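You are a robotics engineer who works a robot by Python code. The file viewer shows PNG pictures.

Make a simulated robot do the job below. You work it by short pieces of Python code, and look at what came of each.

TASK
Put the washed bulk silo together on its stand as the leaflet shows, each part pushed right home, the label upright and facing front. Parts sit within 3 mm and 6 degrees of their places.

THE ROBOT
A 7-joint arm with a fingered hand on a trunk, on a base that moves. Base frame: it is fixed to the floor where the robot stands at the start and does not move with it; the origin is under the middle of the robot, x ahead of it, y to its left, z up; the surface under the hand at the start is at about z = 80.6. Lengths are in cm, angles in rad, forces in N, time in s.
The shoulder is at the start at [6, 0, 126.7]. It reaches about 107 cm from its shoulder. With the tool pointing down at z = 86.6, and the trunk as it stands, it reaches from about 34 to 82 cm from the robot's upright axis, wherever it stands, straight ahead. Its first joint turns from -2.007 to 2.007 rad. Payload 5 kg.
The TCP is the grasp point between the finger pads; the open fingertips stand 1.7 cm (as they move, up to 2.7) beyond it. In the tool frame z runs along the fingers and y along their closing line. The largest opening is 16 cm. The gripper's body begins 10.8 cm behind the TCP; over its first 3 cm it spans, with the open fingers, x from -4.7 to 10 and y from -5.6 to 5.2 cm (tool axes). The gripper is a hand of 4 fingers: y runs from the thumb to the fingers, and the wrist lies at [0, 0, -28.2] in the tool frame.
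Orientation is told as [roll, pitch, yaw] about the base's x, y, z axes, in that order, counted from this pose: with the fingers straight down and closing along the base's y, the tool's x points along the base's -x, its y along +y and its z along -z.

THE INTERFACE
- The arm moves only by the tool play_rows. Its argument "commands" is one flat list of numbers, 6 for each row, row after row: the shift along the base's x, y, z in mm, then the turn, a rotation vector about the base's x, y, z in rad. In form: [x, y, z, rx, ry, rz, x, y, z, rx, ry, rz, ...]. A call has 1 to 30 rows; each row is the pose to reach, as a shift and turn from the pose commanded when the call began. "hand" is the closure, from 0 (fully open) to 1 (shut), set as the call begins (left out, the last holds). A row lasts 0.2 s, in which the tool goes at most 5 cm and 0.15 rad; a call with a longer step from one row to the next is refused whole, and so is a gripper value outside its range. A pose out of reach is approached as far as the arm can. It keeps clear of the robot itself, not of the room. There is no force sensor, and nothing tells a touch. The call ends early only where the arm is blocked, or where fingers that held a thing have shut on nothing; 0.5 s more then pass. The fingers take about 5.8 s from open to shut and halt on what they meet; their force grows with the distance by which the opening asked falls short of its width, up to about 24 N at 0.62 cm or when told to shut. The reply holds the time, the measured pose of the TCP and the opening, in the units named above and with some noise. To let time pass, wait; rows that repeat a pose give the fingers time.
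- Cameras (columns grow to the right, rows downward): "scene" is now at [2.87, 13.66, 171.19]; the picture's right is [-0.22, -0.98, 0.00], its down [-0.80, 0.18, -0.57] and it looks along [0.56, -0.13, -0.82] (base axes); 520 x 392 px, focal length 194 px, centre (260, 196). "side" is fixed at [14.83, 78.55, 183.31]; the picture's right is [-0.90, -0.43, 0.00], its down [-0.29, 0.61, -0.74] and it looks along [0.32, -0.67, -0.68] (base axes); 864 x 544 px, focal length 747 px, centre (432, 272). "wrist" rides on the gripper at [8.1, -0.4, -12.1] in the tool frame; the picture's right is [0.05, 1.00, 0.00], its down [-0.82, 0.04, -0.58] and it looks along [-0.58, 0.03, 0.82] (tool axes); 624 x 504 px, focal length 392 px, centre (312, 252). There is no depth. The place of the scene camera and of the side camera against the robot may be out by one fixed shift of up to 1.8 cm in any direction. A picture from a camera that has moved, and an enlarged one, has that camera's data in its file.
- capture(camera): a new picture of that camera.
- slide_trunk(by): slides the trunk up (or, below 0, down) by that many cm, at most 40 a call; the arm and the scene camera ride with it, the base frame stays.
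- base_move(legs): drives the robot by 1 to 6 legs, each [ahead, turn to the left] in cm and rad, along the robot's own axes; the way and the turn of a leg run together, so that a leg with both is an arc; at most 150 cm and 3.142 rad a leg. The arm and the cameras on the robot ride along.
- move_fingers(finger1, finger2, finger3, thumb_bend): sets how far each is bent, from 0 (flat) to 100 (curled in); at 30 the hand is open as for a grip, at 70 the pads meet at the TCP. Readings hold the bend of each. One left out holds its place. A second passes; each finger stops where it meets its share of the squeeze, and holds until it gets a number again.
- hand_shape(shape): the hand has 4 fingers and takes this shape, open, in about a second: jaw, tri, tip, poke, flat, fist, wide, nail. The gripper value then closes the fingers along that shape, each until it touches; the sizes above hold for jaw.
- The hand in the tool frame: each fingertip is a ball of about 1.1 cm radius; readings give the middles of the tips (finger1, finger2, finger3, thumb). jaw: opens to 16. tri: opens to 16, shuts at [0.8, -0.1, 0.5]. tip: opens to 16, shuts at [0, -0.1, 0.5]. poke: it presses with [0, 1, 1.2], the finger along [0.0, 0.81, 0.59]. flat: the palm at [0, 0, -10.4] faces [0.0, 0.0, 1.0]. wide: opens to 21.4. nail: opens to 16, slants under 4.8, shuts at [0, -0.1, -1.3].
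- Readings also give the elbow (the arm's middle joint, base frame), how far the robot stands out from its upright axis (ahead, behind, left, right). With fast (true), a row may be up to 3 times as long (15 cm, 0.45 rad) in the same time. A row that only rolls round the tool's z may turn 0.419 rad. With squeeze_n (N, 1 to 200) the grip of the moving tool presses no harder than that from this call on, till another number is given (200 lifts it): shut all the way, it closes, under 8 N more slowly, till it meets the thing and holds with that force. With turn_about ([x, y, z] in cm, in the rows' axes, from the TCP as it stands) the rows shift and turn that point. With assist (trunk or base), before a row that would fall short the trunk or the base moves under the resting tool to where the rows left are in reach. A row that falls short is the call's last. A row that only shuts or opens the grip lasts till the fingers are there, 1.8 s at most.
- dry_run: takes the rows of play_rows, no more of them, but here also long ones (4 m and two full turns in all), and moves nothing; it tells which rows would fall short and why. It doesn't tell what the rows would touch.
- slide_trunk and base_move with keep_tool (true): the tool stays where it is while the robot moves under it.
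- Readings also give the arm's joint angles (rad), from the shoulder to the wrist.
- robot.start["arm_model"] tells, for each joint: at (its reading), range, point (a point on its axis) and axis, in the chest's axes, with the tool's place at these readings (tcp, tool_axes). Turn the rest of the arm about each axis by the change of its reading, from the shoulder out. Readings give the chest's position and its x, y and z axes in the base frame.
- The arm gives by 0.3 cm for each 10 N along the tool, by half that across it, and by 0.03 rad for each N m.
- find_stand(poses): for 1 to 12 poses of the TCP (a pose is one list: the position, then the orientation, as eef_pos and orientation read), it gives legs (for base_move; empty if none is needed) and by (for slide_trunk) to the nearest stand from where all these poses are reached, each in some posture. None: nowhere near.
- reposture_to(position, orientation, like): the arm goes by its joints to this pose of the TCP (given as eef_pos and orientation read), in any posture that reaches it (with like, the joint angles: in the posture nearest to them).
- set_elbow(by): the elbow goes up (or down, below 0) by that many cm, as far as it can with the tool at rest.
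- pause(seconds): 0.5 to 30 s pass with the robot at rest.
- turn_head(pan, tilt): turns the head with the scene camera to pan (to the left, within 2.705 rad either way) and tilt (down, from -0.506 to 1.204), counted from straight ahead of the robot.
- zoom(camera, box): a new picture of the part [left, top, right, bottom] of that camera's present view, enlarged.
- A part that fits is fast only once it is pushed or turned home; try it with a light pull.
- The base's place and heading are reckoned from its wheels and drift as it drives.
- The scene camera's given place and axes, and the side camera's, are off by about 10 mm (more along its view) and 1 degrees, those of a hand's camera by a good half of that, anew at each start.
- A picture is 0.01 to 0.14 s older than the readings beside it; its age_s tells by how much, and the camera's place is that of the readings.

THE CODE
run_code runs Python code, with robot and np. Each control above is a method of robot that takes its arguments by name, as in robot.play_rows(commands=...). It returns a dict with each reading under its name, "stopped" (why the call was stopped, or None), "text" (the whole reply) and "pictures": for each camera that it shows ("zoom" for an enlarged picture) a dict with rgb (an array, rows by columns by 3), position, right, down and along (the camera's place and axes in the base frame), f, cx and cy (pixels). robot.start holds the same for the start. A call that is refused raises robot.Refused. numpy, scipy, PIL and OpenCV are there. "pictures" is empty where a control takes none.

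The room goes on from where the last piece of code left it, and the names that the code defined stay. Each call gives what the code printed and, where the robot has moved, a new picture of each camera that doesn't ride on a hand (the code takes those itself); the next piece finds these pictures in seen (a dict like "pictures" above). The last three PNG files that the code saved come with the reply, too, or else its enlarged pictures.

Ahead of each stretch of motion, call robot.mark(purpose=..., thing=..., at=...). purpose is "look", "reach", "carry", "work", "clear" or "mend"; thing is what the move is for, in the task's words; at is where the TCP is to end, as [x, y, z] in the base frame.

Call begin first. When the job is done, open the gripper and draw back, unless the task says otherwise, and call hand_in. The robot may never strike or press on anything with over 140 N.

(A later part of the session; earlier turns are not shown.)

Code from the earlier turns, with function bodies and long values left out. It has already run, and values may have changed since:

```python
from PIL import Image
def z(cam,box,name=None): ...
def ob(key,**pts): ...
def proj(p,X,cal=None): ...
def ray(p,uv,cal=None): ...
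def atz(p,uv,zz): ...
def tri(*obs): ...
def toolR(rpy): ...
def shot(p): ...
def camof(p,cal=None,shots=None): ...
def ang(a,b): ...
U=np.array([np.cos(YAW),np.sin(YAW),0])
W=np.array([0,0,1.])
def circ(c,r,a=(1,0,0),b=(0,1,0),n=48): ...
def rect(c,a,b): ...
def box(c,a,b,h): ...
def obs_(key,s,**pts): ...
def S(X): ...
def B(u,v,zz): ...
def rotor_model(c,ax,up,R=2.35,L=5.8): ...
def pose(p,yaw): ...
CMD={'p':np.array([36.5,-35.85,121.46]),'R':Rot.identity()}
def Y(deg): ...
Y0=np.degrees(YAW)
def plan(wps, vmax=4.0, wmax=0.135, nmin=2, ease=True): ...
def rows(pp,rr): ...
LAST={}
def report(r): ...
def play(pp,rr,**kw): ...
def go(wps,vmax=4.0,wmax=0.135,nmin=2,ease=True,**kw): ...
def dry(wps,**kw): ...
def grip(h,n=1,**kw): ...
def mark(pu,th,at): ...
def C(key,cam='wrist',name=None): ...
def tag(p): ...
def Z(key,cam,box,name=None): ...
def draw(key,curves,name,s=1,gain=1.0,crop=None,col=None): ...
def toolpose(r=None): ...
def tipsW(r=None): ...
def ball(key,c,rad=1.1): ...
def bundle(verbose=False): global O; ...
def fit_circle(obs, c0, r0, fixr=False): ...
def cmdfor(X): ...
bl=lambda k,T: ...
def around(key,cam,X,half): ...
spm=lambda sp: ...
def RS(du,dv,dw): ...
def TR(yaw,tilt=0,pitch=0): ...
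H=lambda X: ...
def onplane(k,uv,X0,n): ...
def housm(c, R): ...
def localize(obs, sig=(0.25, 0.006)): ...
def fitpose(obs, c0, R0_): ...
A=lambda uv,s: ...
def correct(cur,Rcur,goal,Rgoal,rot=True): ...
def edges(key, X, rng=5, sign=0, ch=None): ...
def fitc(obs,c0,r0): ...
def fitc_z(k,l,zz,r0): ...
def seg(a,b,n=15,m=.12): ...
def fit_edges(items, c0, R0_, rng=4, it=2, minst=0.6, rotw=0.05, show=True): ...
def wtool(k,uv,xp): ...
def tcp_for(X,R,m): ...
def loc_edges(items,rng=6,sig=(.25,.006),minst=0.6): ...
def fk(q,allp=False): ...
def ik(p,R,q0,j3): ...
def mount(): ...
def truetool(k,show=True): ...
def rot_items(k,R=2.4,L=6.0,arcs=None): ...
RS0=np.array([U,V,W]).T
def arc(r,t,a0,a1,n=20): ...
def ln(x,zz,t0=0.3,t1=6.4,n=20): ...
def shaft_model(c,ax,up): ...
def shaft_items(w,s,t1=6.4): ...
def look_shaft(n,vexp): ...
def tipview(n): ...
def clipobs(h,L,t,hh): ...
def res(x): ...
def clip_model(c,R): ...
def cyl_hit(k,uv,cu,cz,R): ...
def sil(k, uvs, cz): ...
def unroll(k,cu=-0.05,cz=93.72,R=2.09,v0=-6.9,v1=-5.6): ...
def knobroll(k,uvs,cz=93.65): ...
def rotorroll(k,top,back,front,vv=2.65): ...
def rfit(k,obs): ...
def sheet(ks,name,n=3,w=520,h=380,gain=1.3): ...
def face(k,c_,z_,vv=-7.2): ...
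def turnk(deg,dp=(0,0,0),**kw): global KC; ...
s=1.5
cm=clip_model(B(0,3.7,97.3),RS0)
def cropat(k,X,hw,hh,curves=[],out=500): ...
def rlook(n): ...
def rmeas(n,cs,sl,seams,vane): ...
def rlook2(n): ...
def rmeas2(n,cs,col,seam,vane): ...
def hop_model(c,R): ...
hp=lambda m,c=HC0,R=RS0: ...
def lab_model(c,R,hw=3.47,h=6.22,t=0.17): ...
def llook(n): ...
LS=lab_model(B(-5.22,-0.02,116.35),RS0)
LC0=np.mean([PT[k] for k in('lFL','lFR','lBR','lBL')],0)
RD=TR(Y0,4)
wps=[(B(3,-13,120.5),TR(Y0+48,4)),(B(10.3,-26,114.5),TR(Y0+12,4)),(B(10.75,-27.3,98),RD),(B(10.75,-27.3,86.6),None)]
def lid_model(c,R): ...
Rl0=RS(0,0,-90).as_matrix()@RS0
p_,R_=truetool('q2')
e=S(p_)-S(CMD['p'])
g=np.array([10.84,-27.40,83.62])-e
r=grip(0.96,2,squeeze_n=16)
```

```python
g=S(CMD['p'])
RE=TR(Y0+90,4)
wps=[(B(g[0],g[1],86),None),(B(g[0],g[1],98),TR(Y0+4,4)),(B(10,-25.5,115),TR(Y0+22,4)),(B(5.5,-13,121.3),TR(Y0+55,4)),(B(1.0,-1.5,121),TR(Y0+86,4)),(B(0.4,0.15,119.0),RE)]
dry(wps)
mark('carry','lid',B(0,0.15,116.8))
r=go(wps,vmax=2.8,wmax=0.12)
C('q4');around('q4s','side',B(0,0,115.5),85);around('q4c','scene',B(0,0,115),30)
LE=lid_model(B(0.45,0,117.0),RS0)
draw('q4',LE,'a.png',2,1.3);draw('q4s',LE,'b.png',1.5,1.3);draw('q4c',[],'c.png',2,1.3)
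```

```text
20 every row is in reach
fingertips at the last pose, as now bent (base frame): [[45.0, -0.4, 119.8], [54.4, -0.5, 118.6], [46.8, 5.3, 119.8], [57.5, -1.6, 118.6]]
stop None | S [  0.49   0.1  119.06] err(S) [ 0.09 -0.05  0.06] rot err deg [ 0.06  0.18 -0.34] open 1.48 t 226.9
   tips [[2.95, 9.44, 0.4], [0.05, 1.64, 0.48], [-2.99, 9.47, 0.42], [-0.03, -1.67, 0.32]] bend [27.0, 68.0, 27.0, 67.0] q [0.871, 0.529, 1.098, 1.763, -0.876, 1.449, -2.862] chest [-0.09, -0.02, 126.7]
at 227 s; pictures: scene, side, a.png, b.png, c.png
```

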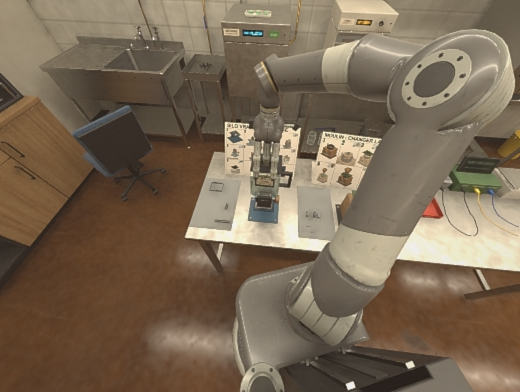

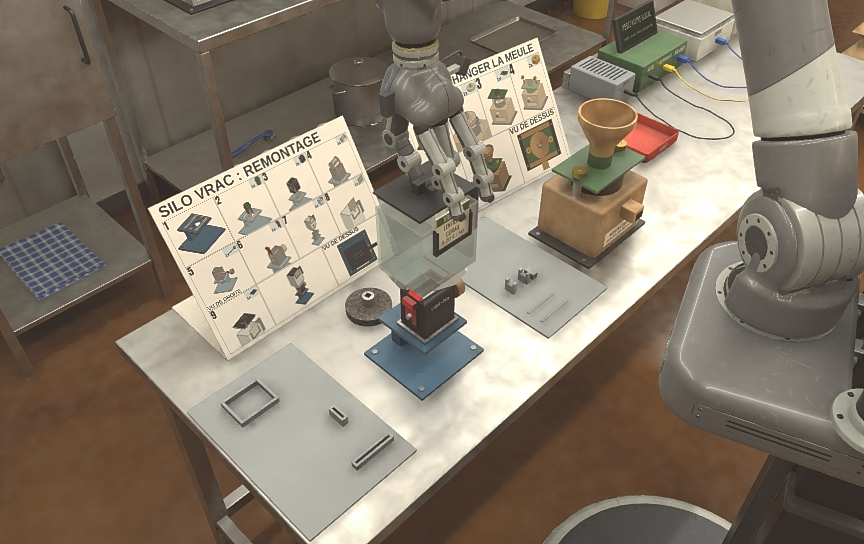

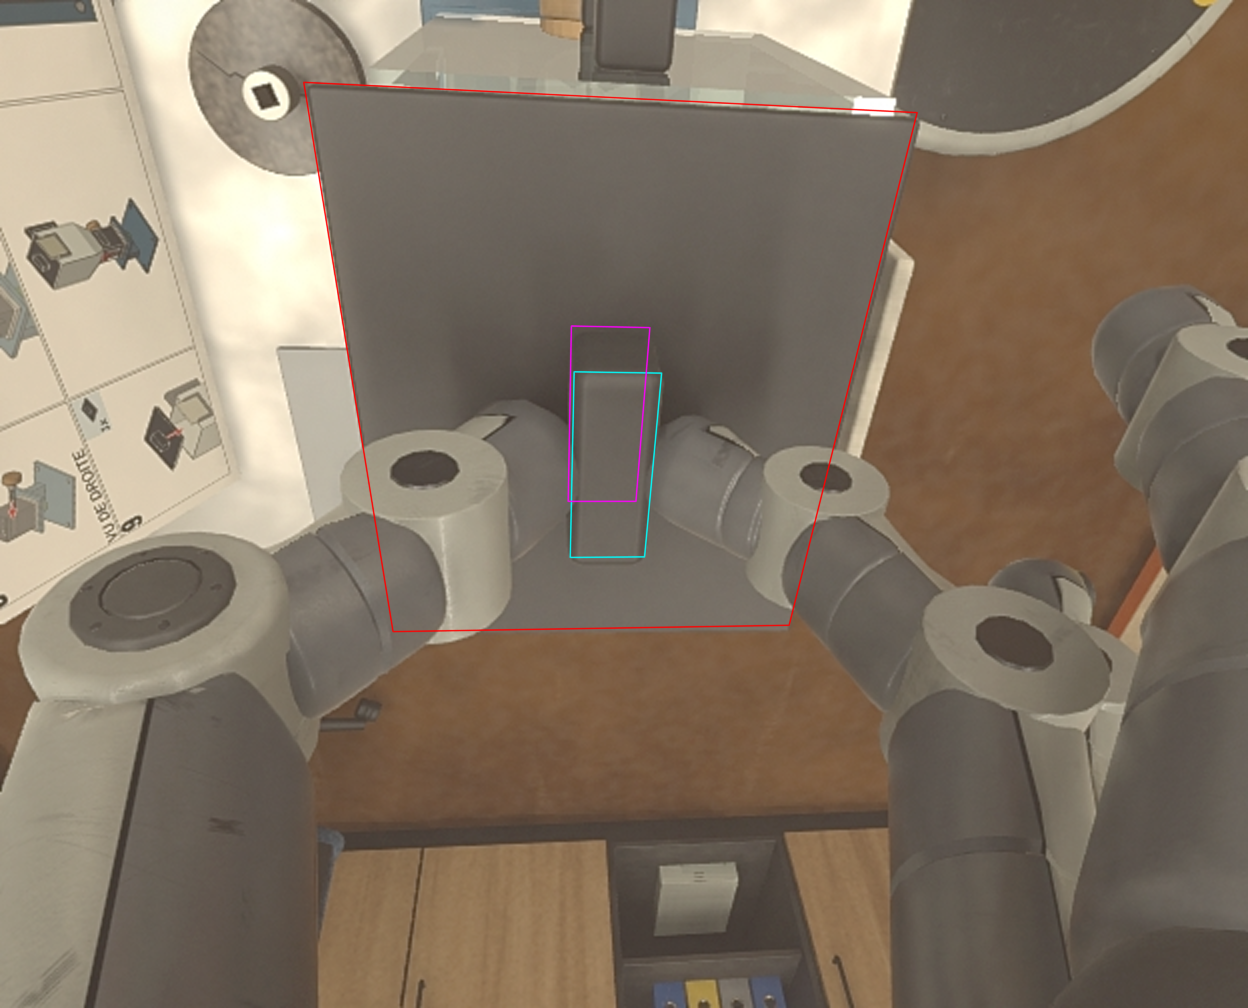

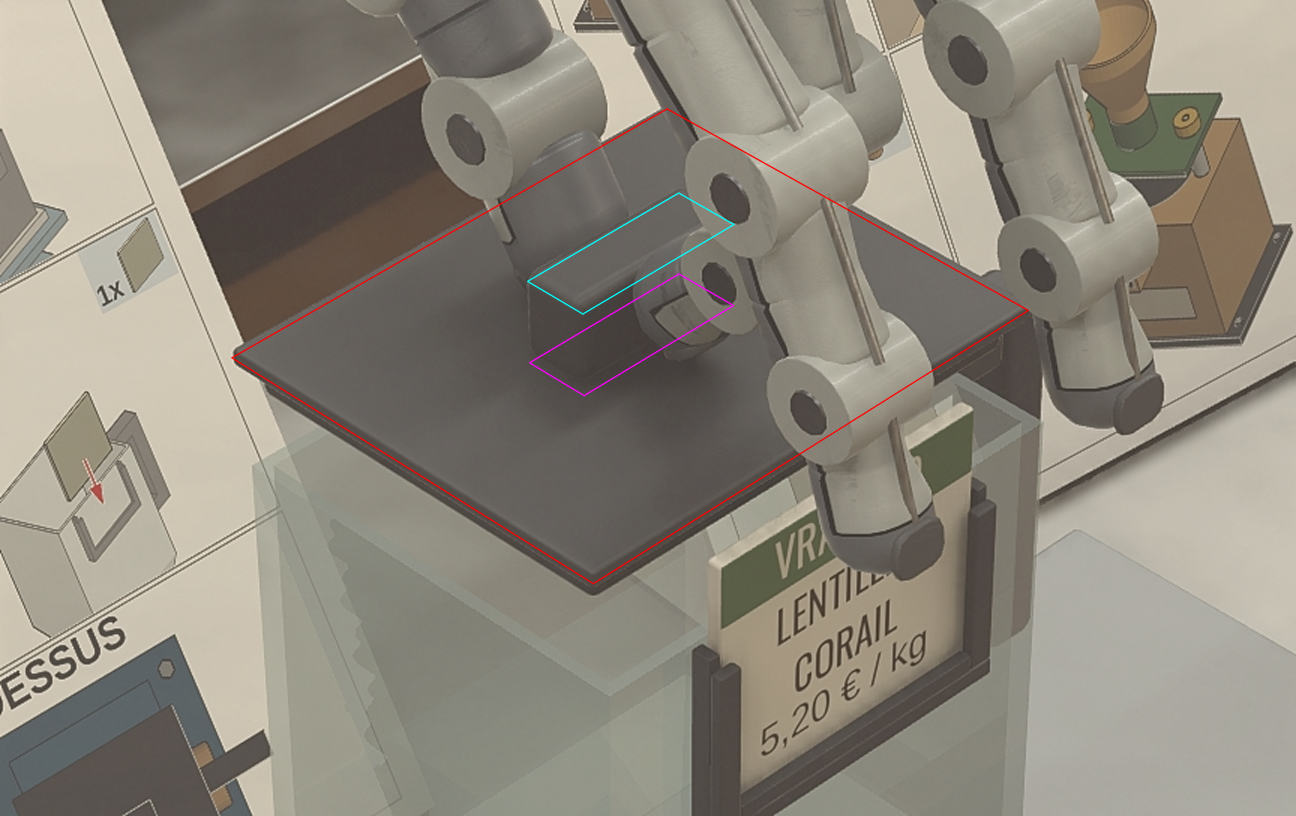

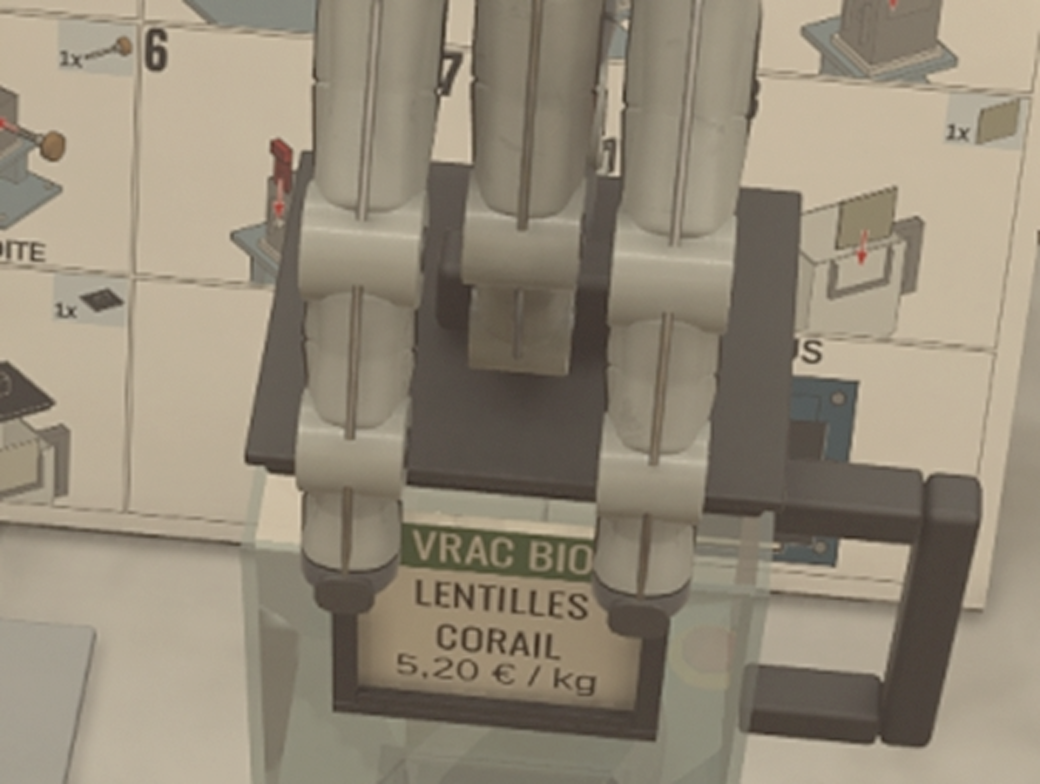

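```python
print('rim',[S(atz('q4s',A(q,s),114.5)) for q in [(252,466),(611,694),(1037,421)]])
localize([('q4','stone',A((266,96),2)),('q4',B(4.96,-6,102.48),A((437,16),2)),('q4',B(-4.96,-6,102.48),A((760,34),2)),('q4',B(-5.37,-3.45,116.38),A((914,260),2)),('q4',B(-4.96,-6,114.5),A((896,98),2))])
truetool('q4')
a_,b_=4.96,5.97
c,R,a=fitpose([('q4',(a_,-b_,0),A((305,90),2)),('q4',(-a_,-b_,0),A((920,122),2)),('q4',(-a_,b_,0),A((789,630),2)),
 ('q4s',(a_,b_,0),A((234,351),s)),('q4s',(-a_,b_,-.3),A((594,596),s)),('q4s',(-a_,-b_,0),A((1029,306),s)),('q4s',(a_,-b_,0),A((668,107),s))],B(0.45,0,117),RS0)
```

```text
rim [array([  5.11,   5.9 , 114.5 ]), array([ -4.84,   5.88, 114.5 ]), array([ -4.87,  -5.97, 114.5 ])]
loc [-0.02 -0.17  0.06] [ 0.11 -0.05 -0.11] max px 1.5029365991434815
true tool [  0.58   0.01 118.78] minus cmd [ 0.18 -0.14 -0.22] rot [-0.02 -0.   -0.17]
pose S [  0.47  -0.05 117.04] rot(u,v,w) deg [-0.06 -0.31 -0.08] res [-1.1 -0.3  0.5 -0.7  0.5  1.5 -0.8  1.8 -0.1 -0.9  0.2  1.8  0.4 -1.5]
at 227 s; pictures: none, as the robot has not moved
```

```python
pD,RDd=correct(c,R,B(0.03,0,114.82),RS0);print(S(pD))
mark('carry','lid',pD)
r=go([(pD+1.35*W+0.15*U,RDd),(pD+0.95*W-0.02*U,None),(pD+0.08*W-0.02*U,None)],vmax=0.45)
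C('q5');around('q5s','side',B(0,0,115.5),85);around('q5c','scene',B(0,0,115),30)
LF=lid_model(B(0,0,114.82),RS0)
draw('q5',[],'a.png',2,1.3);draw('q5s',LF,'b.png',1.5,1.3);draw('q5c',[],'c.png',2,1.3)
```

```text
[ -0.03   0.19 116.79]
stop None | S [ -0.08   0.18 116.8 ] err(S) [-0.03 -0.02 -0.07] rot err deg [-0.06 -0.36 -0.02] open 1.48 t 228.8
   tips [[2.95, 9.44, 0.4], [0.05, 1.64, 0.48], [-2.99, 9.47, 0.42], [-0.03, -1.67, 0.32]] bend [27.0, 68.0, 27.0, 67.0] q [0.866, 0.543, 1.089, 1.805, -0.876, 1.389, -2.826] chest [-0.08, -0.01, 126.7]
at 229 s; pictures: scene, side, a.png, b.png, c.png
```

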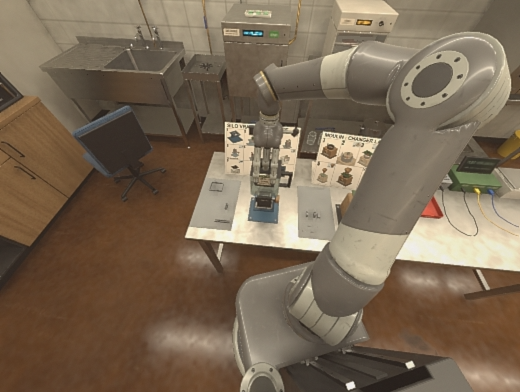

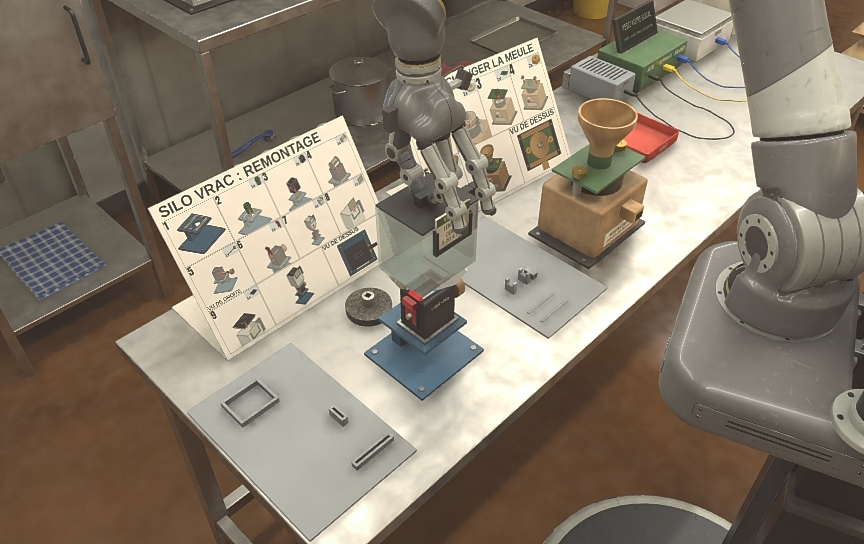

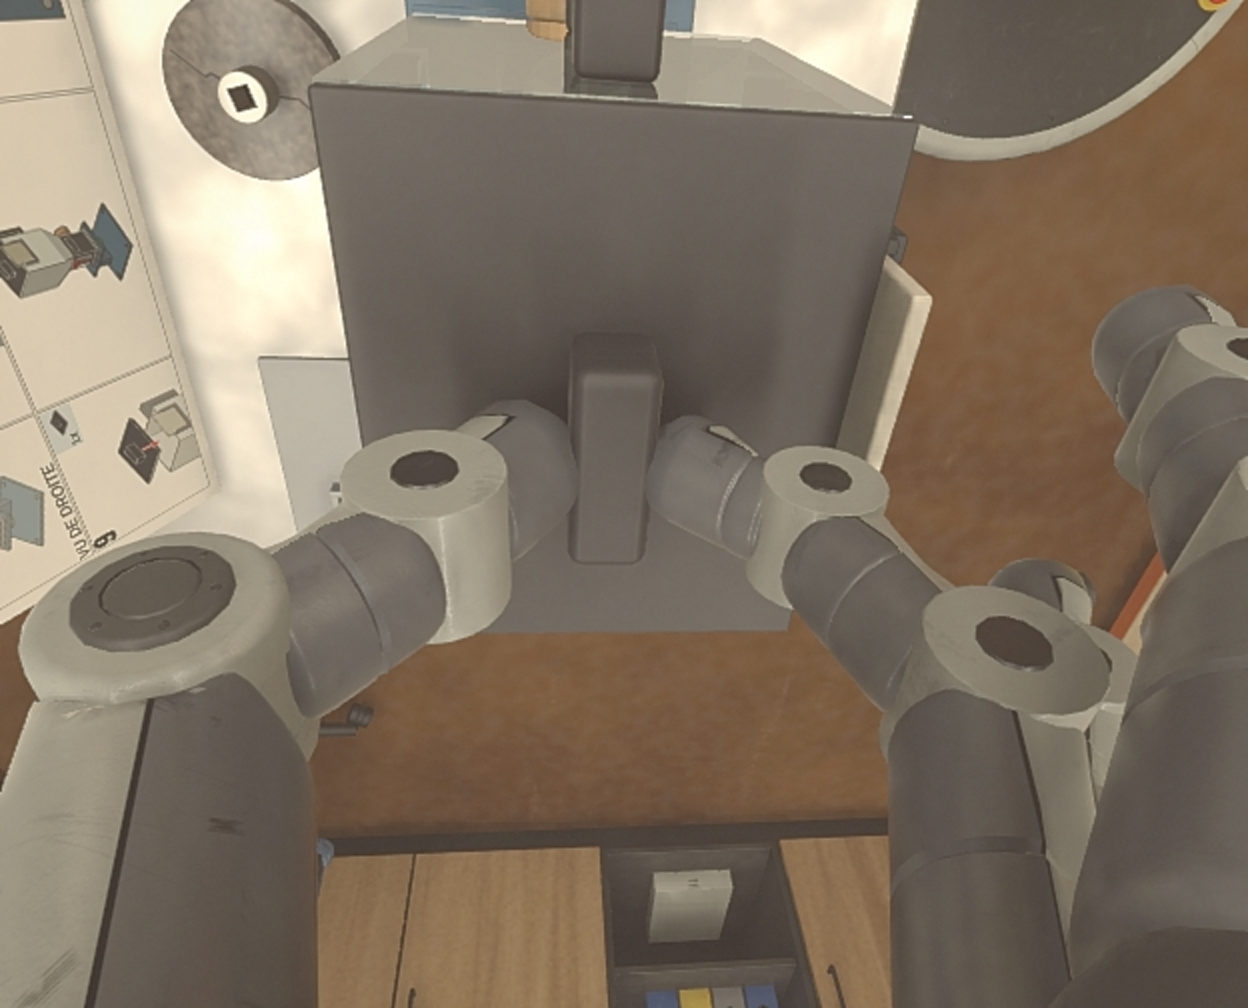

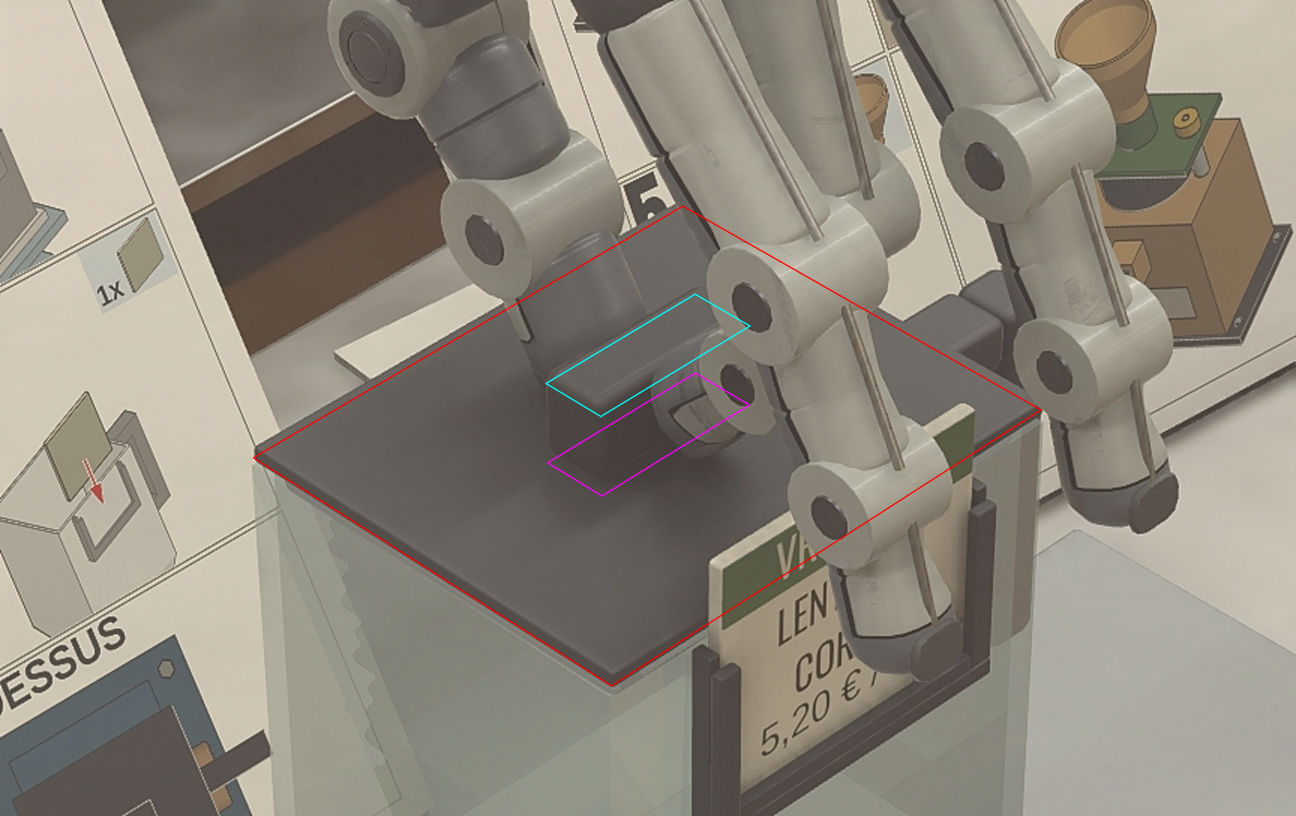

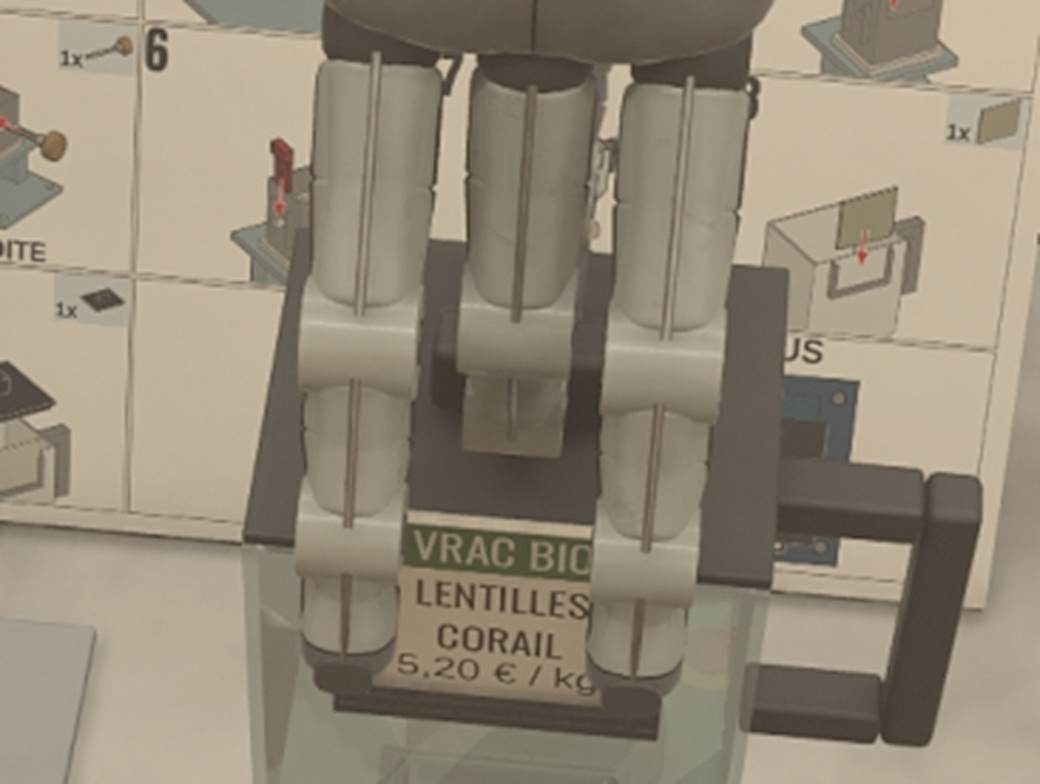

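```python
mark('work','lid',pD)
r=go([(pD-0.62*W,None)],vmax=0.3)
around('q6s','side',B(-1,4,114.5),50)
r=go([(pD+0.15*W,None)],vmax=0.4)
around('q7s','side',B(-1,4,114.5),50)
Image.fromarray(np.vstack([draw(k,LF[:1],None,1.2,1.3) for k in('q6s','q7s')])).save('a.png')
```

```text
stop None | S [  0.03   0.17 116.69] err(S) [ 0.06 -0.02  0.52] rot err deg [-0.06 -0.36 -0.02] open 1.55 t 230.2
   tips [[2.95, 9.44, 0.4], [0.05, 1.64, 0.48], [-2.99, 9.47, 0.42], [-0.03, -1.67, 0.32]] bend [27.0, 68.0, 27.0, 67.0] q [0.86, 0.548, 1.084, 1.805, -0.88, 1.386, -2.82] chest [-0.01, 0.03, 126.71]
stop None | S [  0.11   0.2  116.71] err(S) [ 0.14  0.01 -0.23] rot err deg [-0.06  0.04 -0.08] open 1.49 t 230.9
   tips [[2.95, 9.44, 0.4], [0.05, 1.64, 0.48], [-2.99, 9.47, 0.42], [-0.03, -1.67, 0.32]] bend [27.0, 68.0, 27.0, 67.0] q [0.86, 0.548, 1.082, 1.799, -0.878, 1.398, -2.831] chest [0.12, 0.05, 126.74]
at 231 s; pictures: scene, side, a.png
```

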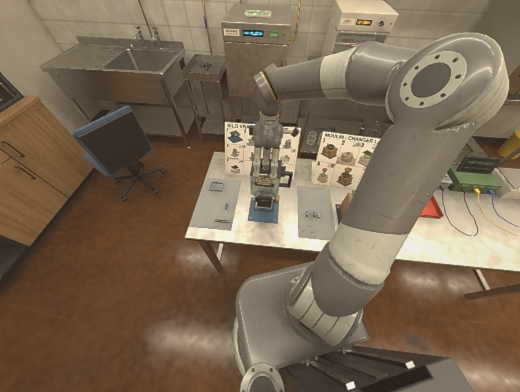

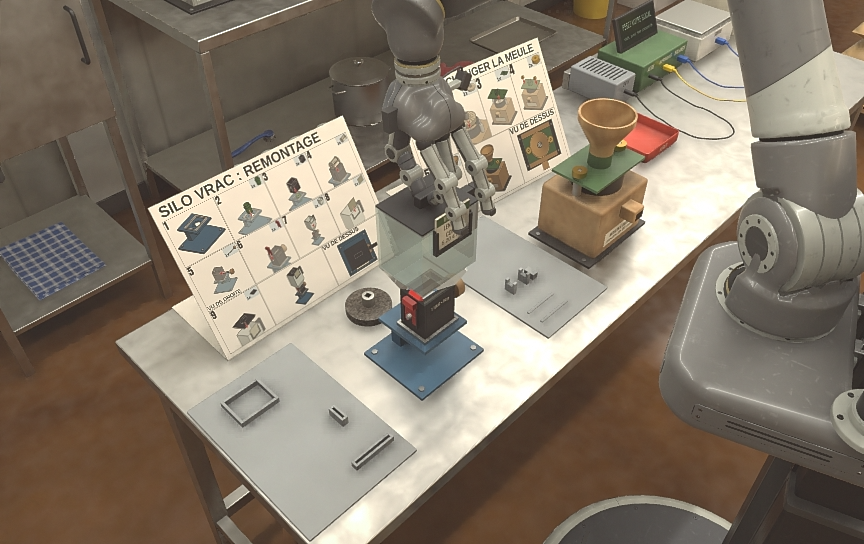

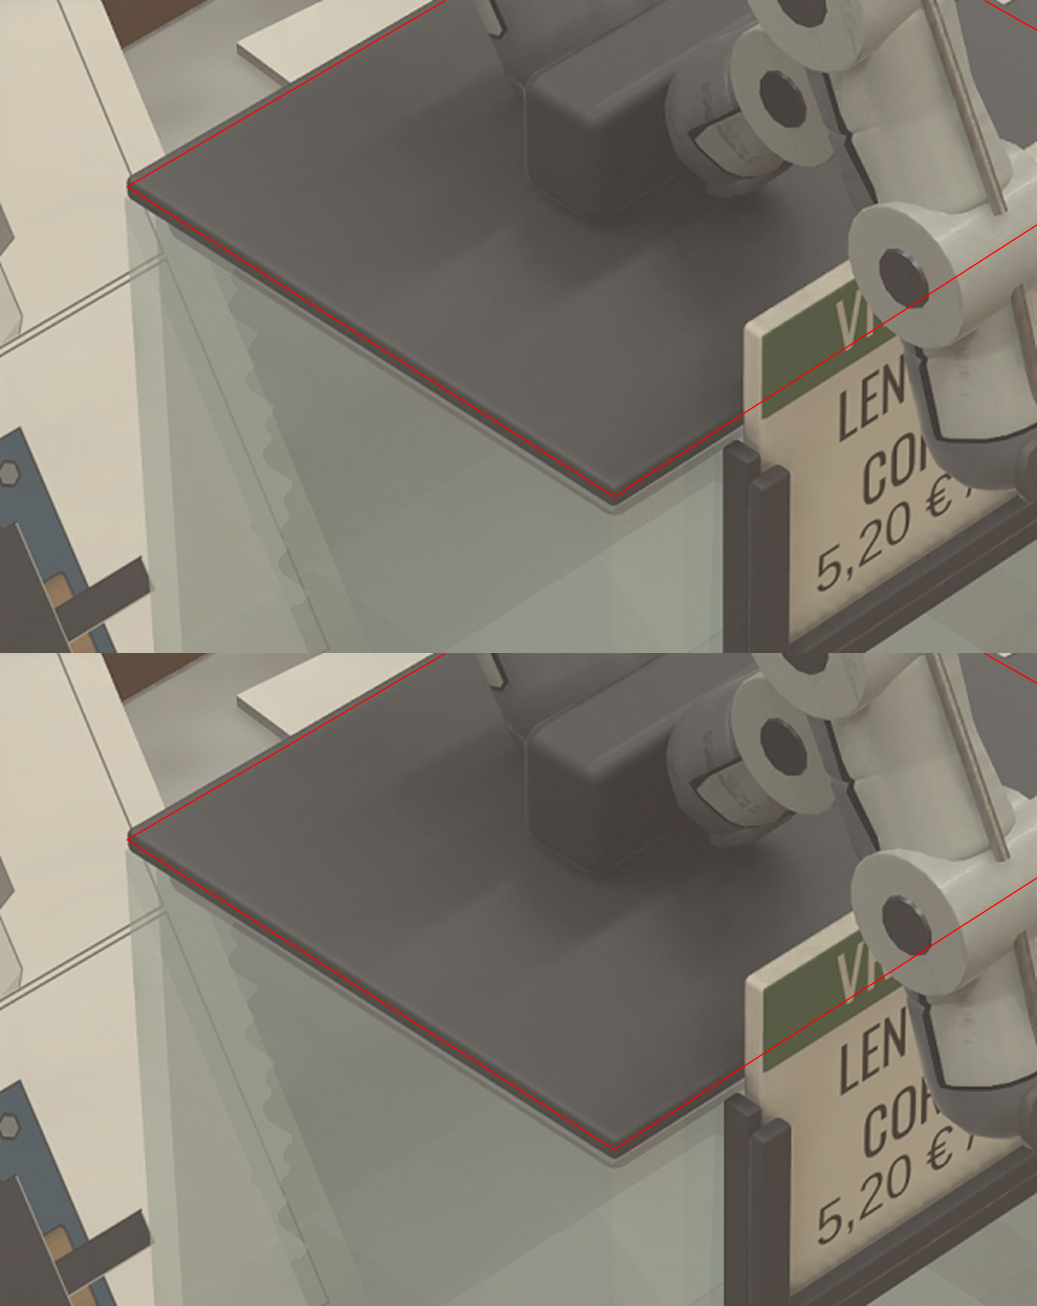

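```python
mark('clear','lid',B(-14,-6,128))
r=go([(pD-0.08*W,None)],hand=0.82,nmin=3,ease=False)
wps=[(pD+3.5*W,TR(Y0+85,4)),(B(-5,-2,126),TR(Y0+65,2)),(B(-14,-6,128),TR(Y0+50,0))]
r=go(wps,vmax=2.2,hand=0.0)
around('r1','side',B(0,0,99),170);around('r2','side',B(0,3,94),50);around('r3','scene',B(0,0,98),50)
draw('r1',[],'a.png',1.5,1.2);draw('r2',cm,'b.png',1.5,1.3);draw('r3',[],'c.png',2.2,1.3)
```

```text
stop None | S [  0.13   0.22 116.95] err(S) [0.16 0.02 0.24] rot err deg [-0.01 -0.19 -0.08] open 2.87 t 232.8
   tips [[3.01, 11.93, -1.1], [0.0, 2.51, 0.65], [-2.97, 11.95, -1.2], [0.09, -2.62, 0.38]] bend [4.0, 63.0, 4.0, 63.0] q [0.86, 0.546, 1.082, 1.799, -0.878, 1.395, -2.827] chest [-0.04, 0.01, 126.69]
stop None | S [-13.89  -5.97 127.9 ] err(S) [ 0.11  0.03 -0.1 ] rot err deg [ 0.12  0.05 -0.1 ] open 15.96 t 235.9
   tips [[2.96, 11.66, -0.65], [0.05, 9.2, 0.59], [-3.06, 12.34, -1.45], [0.03, -9.25, 0.42]] bend [8.0, 30.0, 2.0, 30.0] q [1.004, -0.309, 0.773, 2.112, -0.208, 1.499, -2.873] chest [-0.07, 0.01, 126.66]
at 236 s; pictures: scene, side, a.png, b.png, c.png
```

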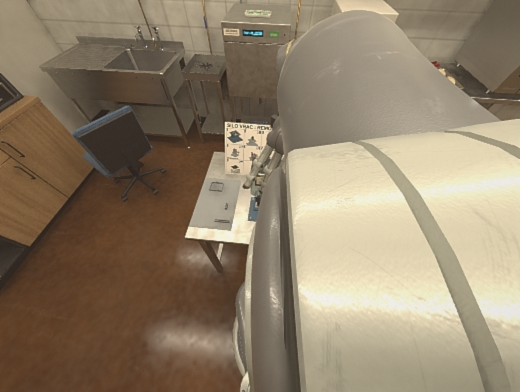

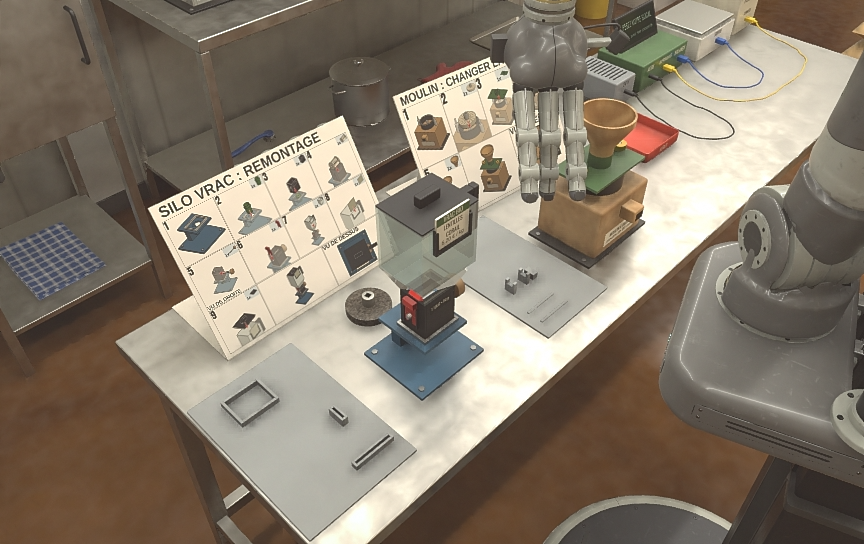

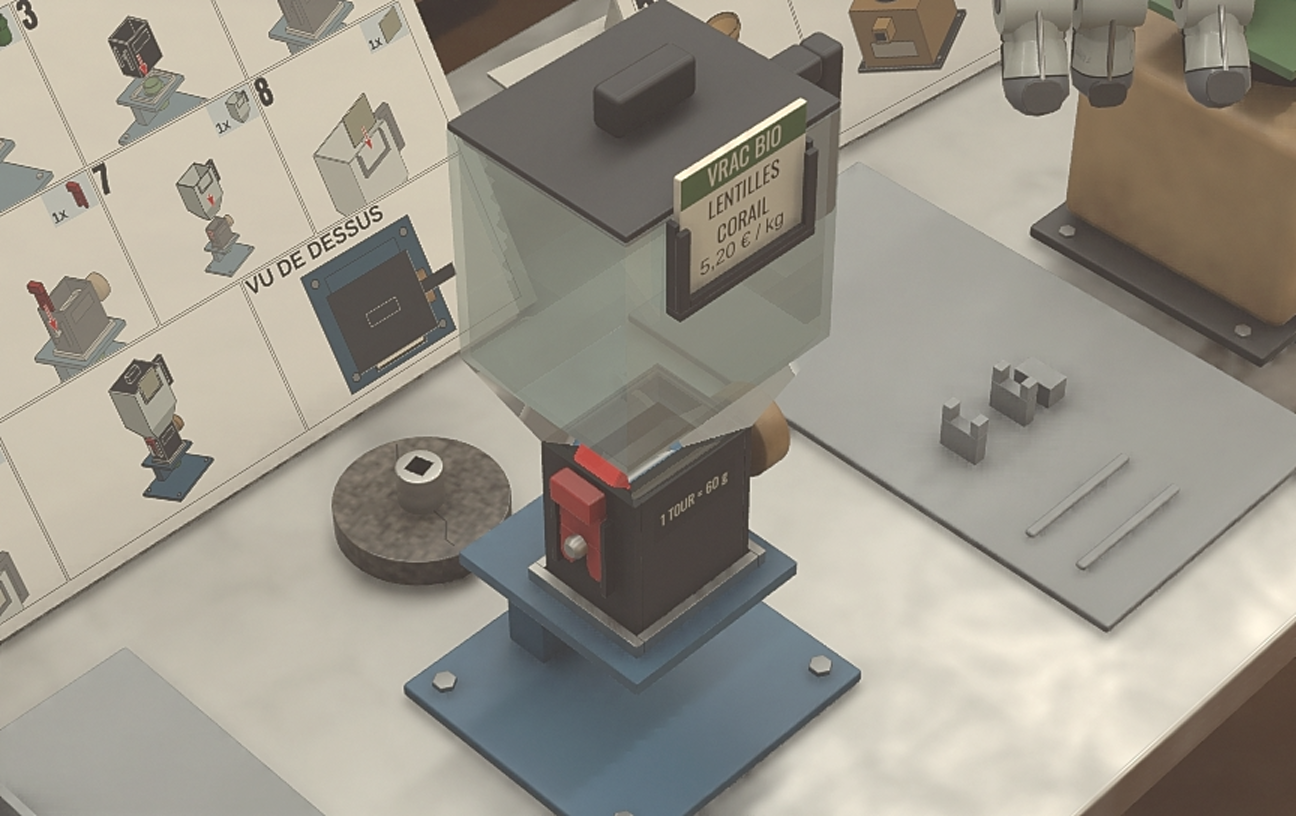

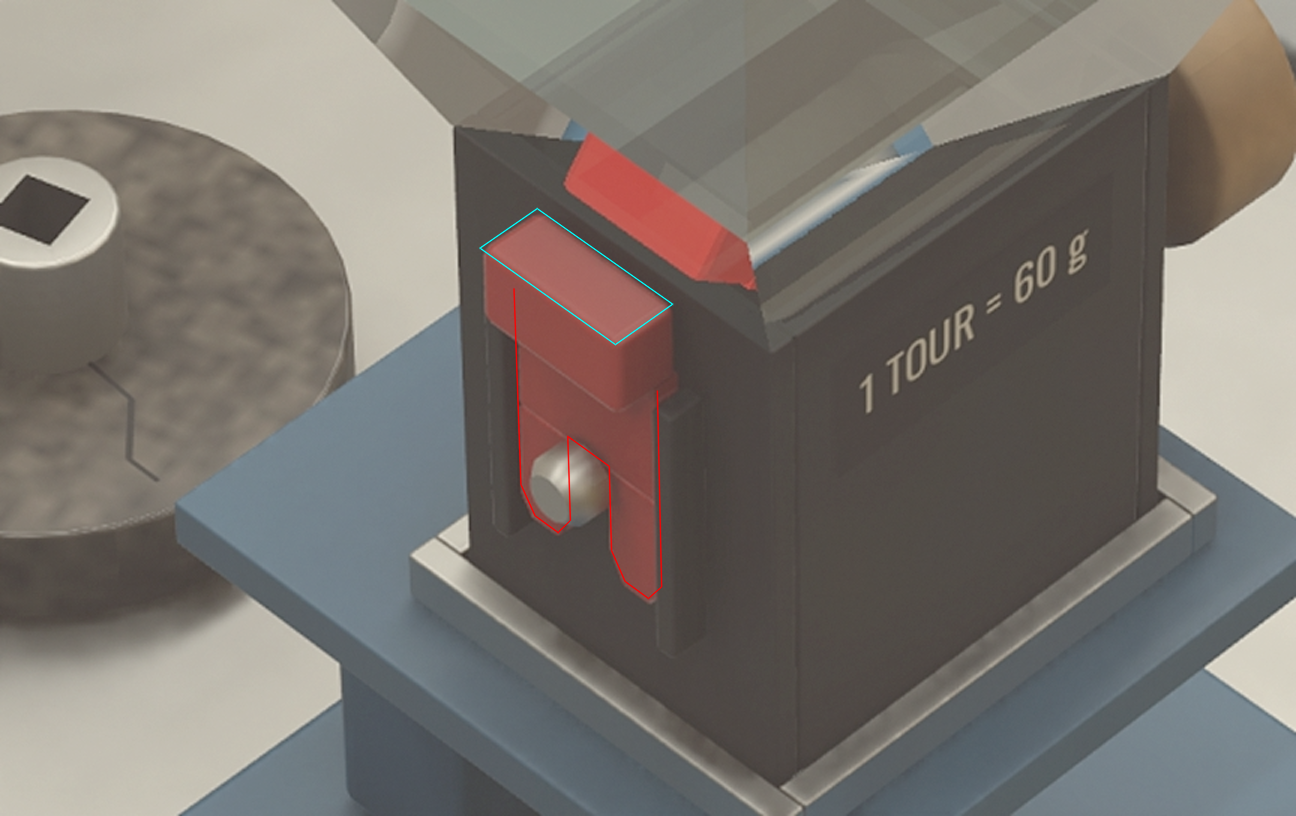

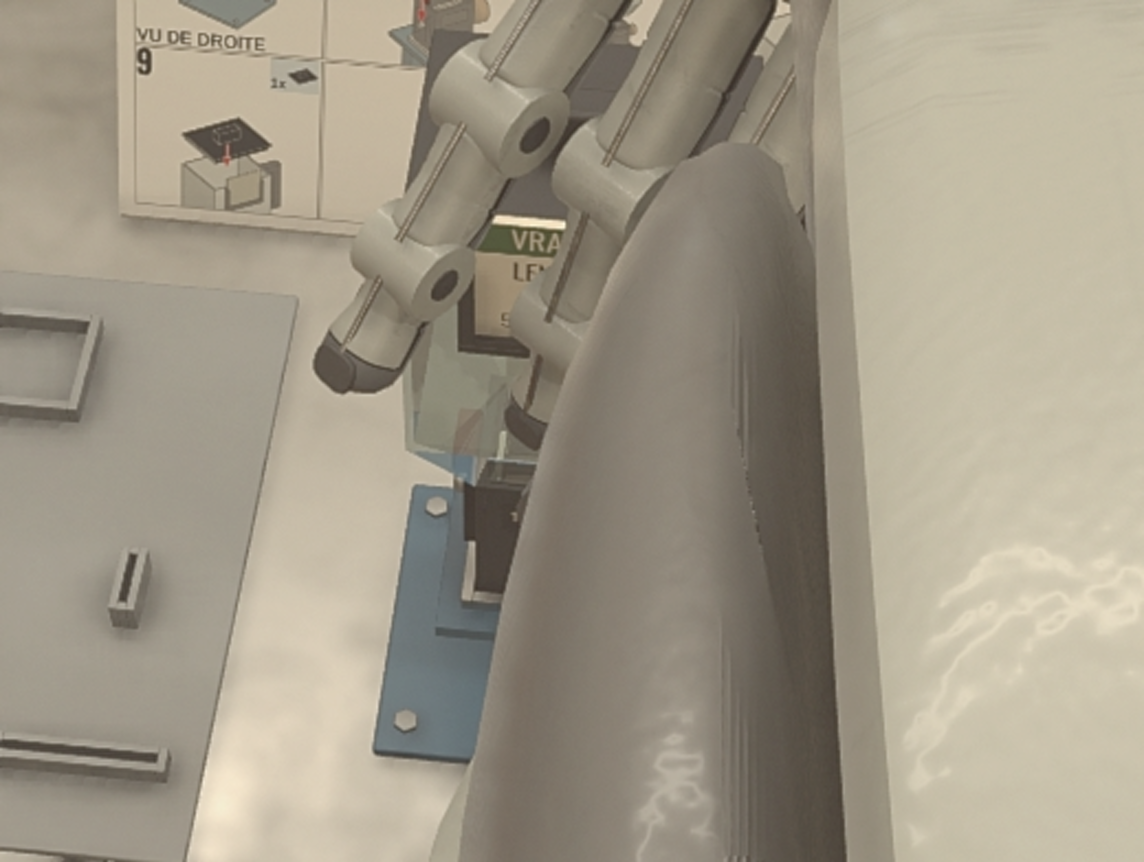

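```python
print('vane (seen through the hopper before the lid went on)',S(atz('p3a',A((315,25),1.8),95.98)),S(atz('p3a',A((328,220),1.8),95.98)))
around('r4','side',B(-2,1,113.5),75);draw('r4',LS[:2]+LF[:1],'a.png',1.4,1.2)
around('r5','side',B(0,3,96),50);Image.fromarray(np.hstack([draw(k,[],None,1.3,1.5,crop=(290,40,800,500)) for k in('n0s','r5')])).save('b.png')
C('r6',name='c.png')
```

```text
vane (seen through the hopper before the lid went on) [-0.13 -2.34 95.98] [-0.15  2.51 95.98]
at 236 s; pictures: a.png, b.png, c.png
```

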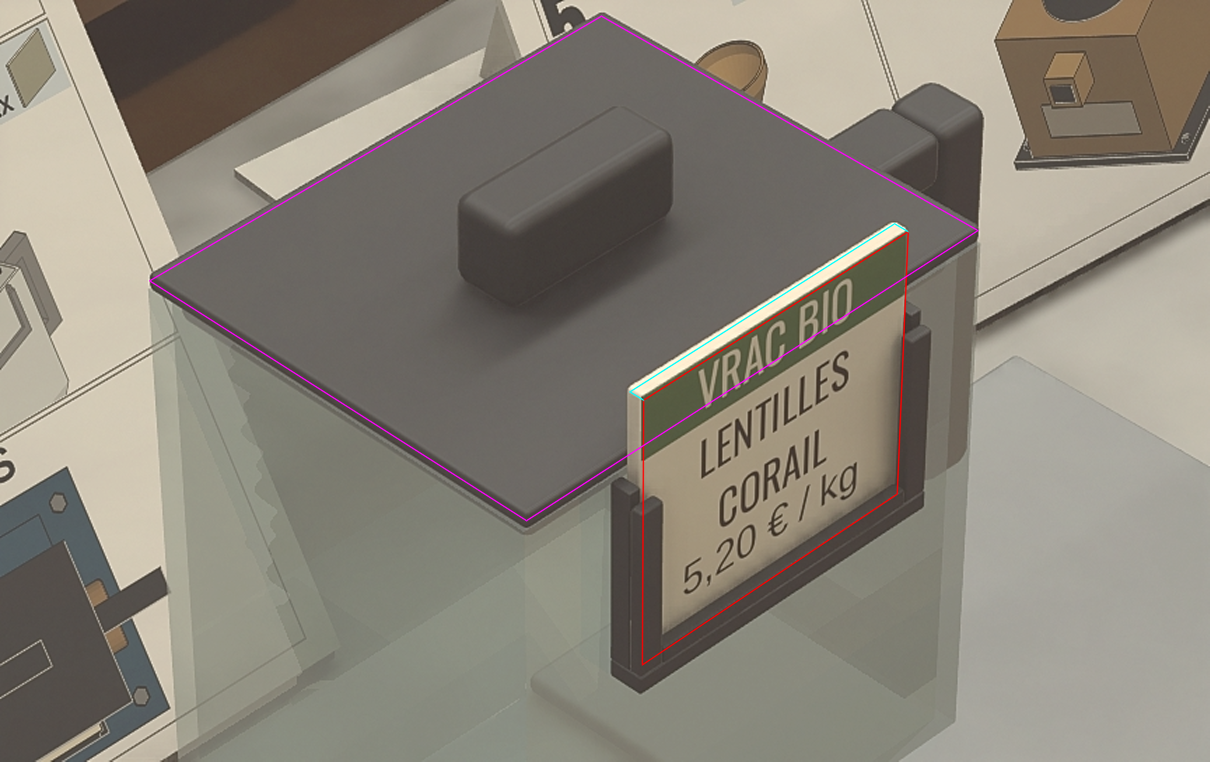

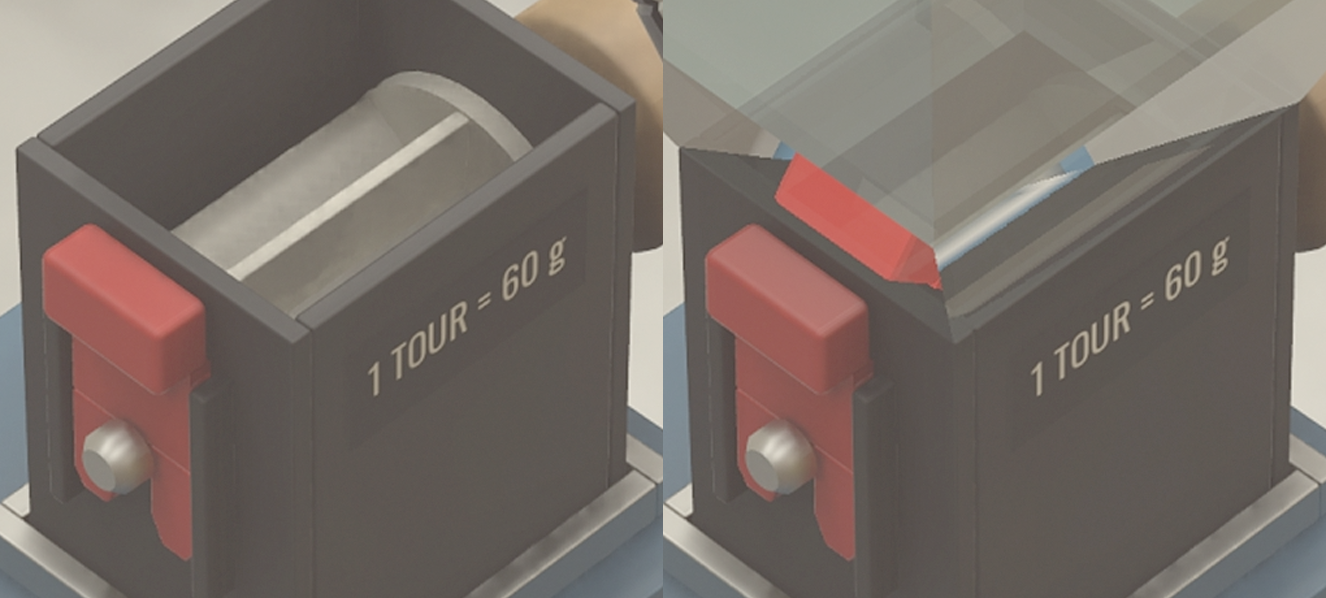

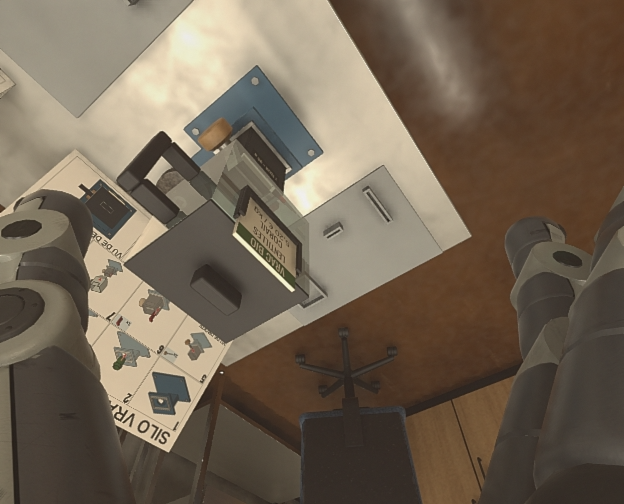

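Request:
hand_in()

```text
Handed in.
```

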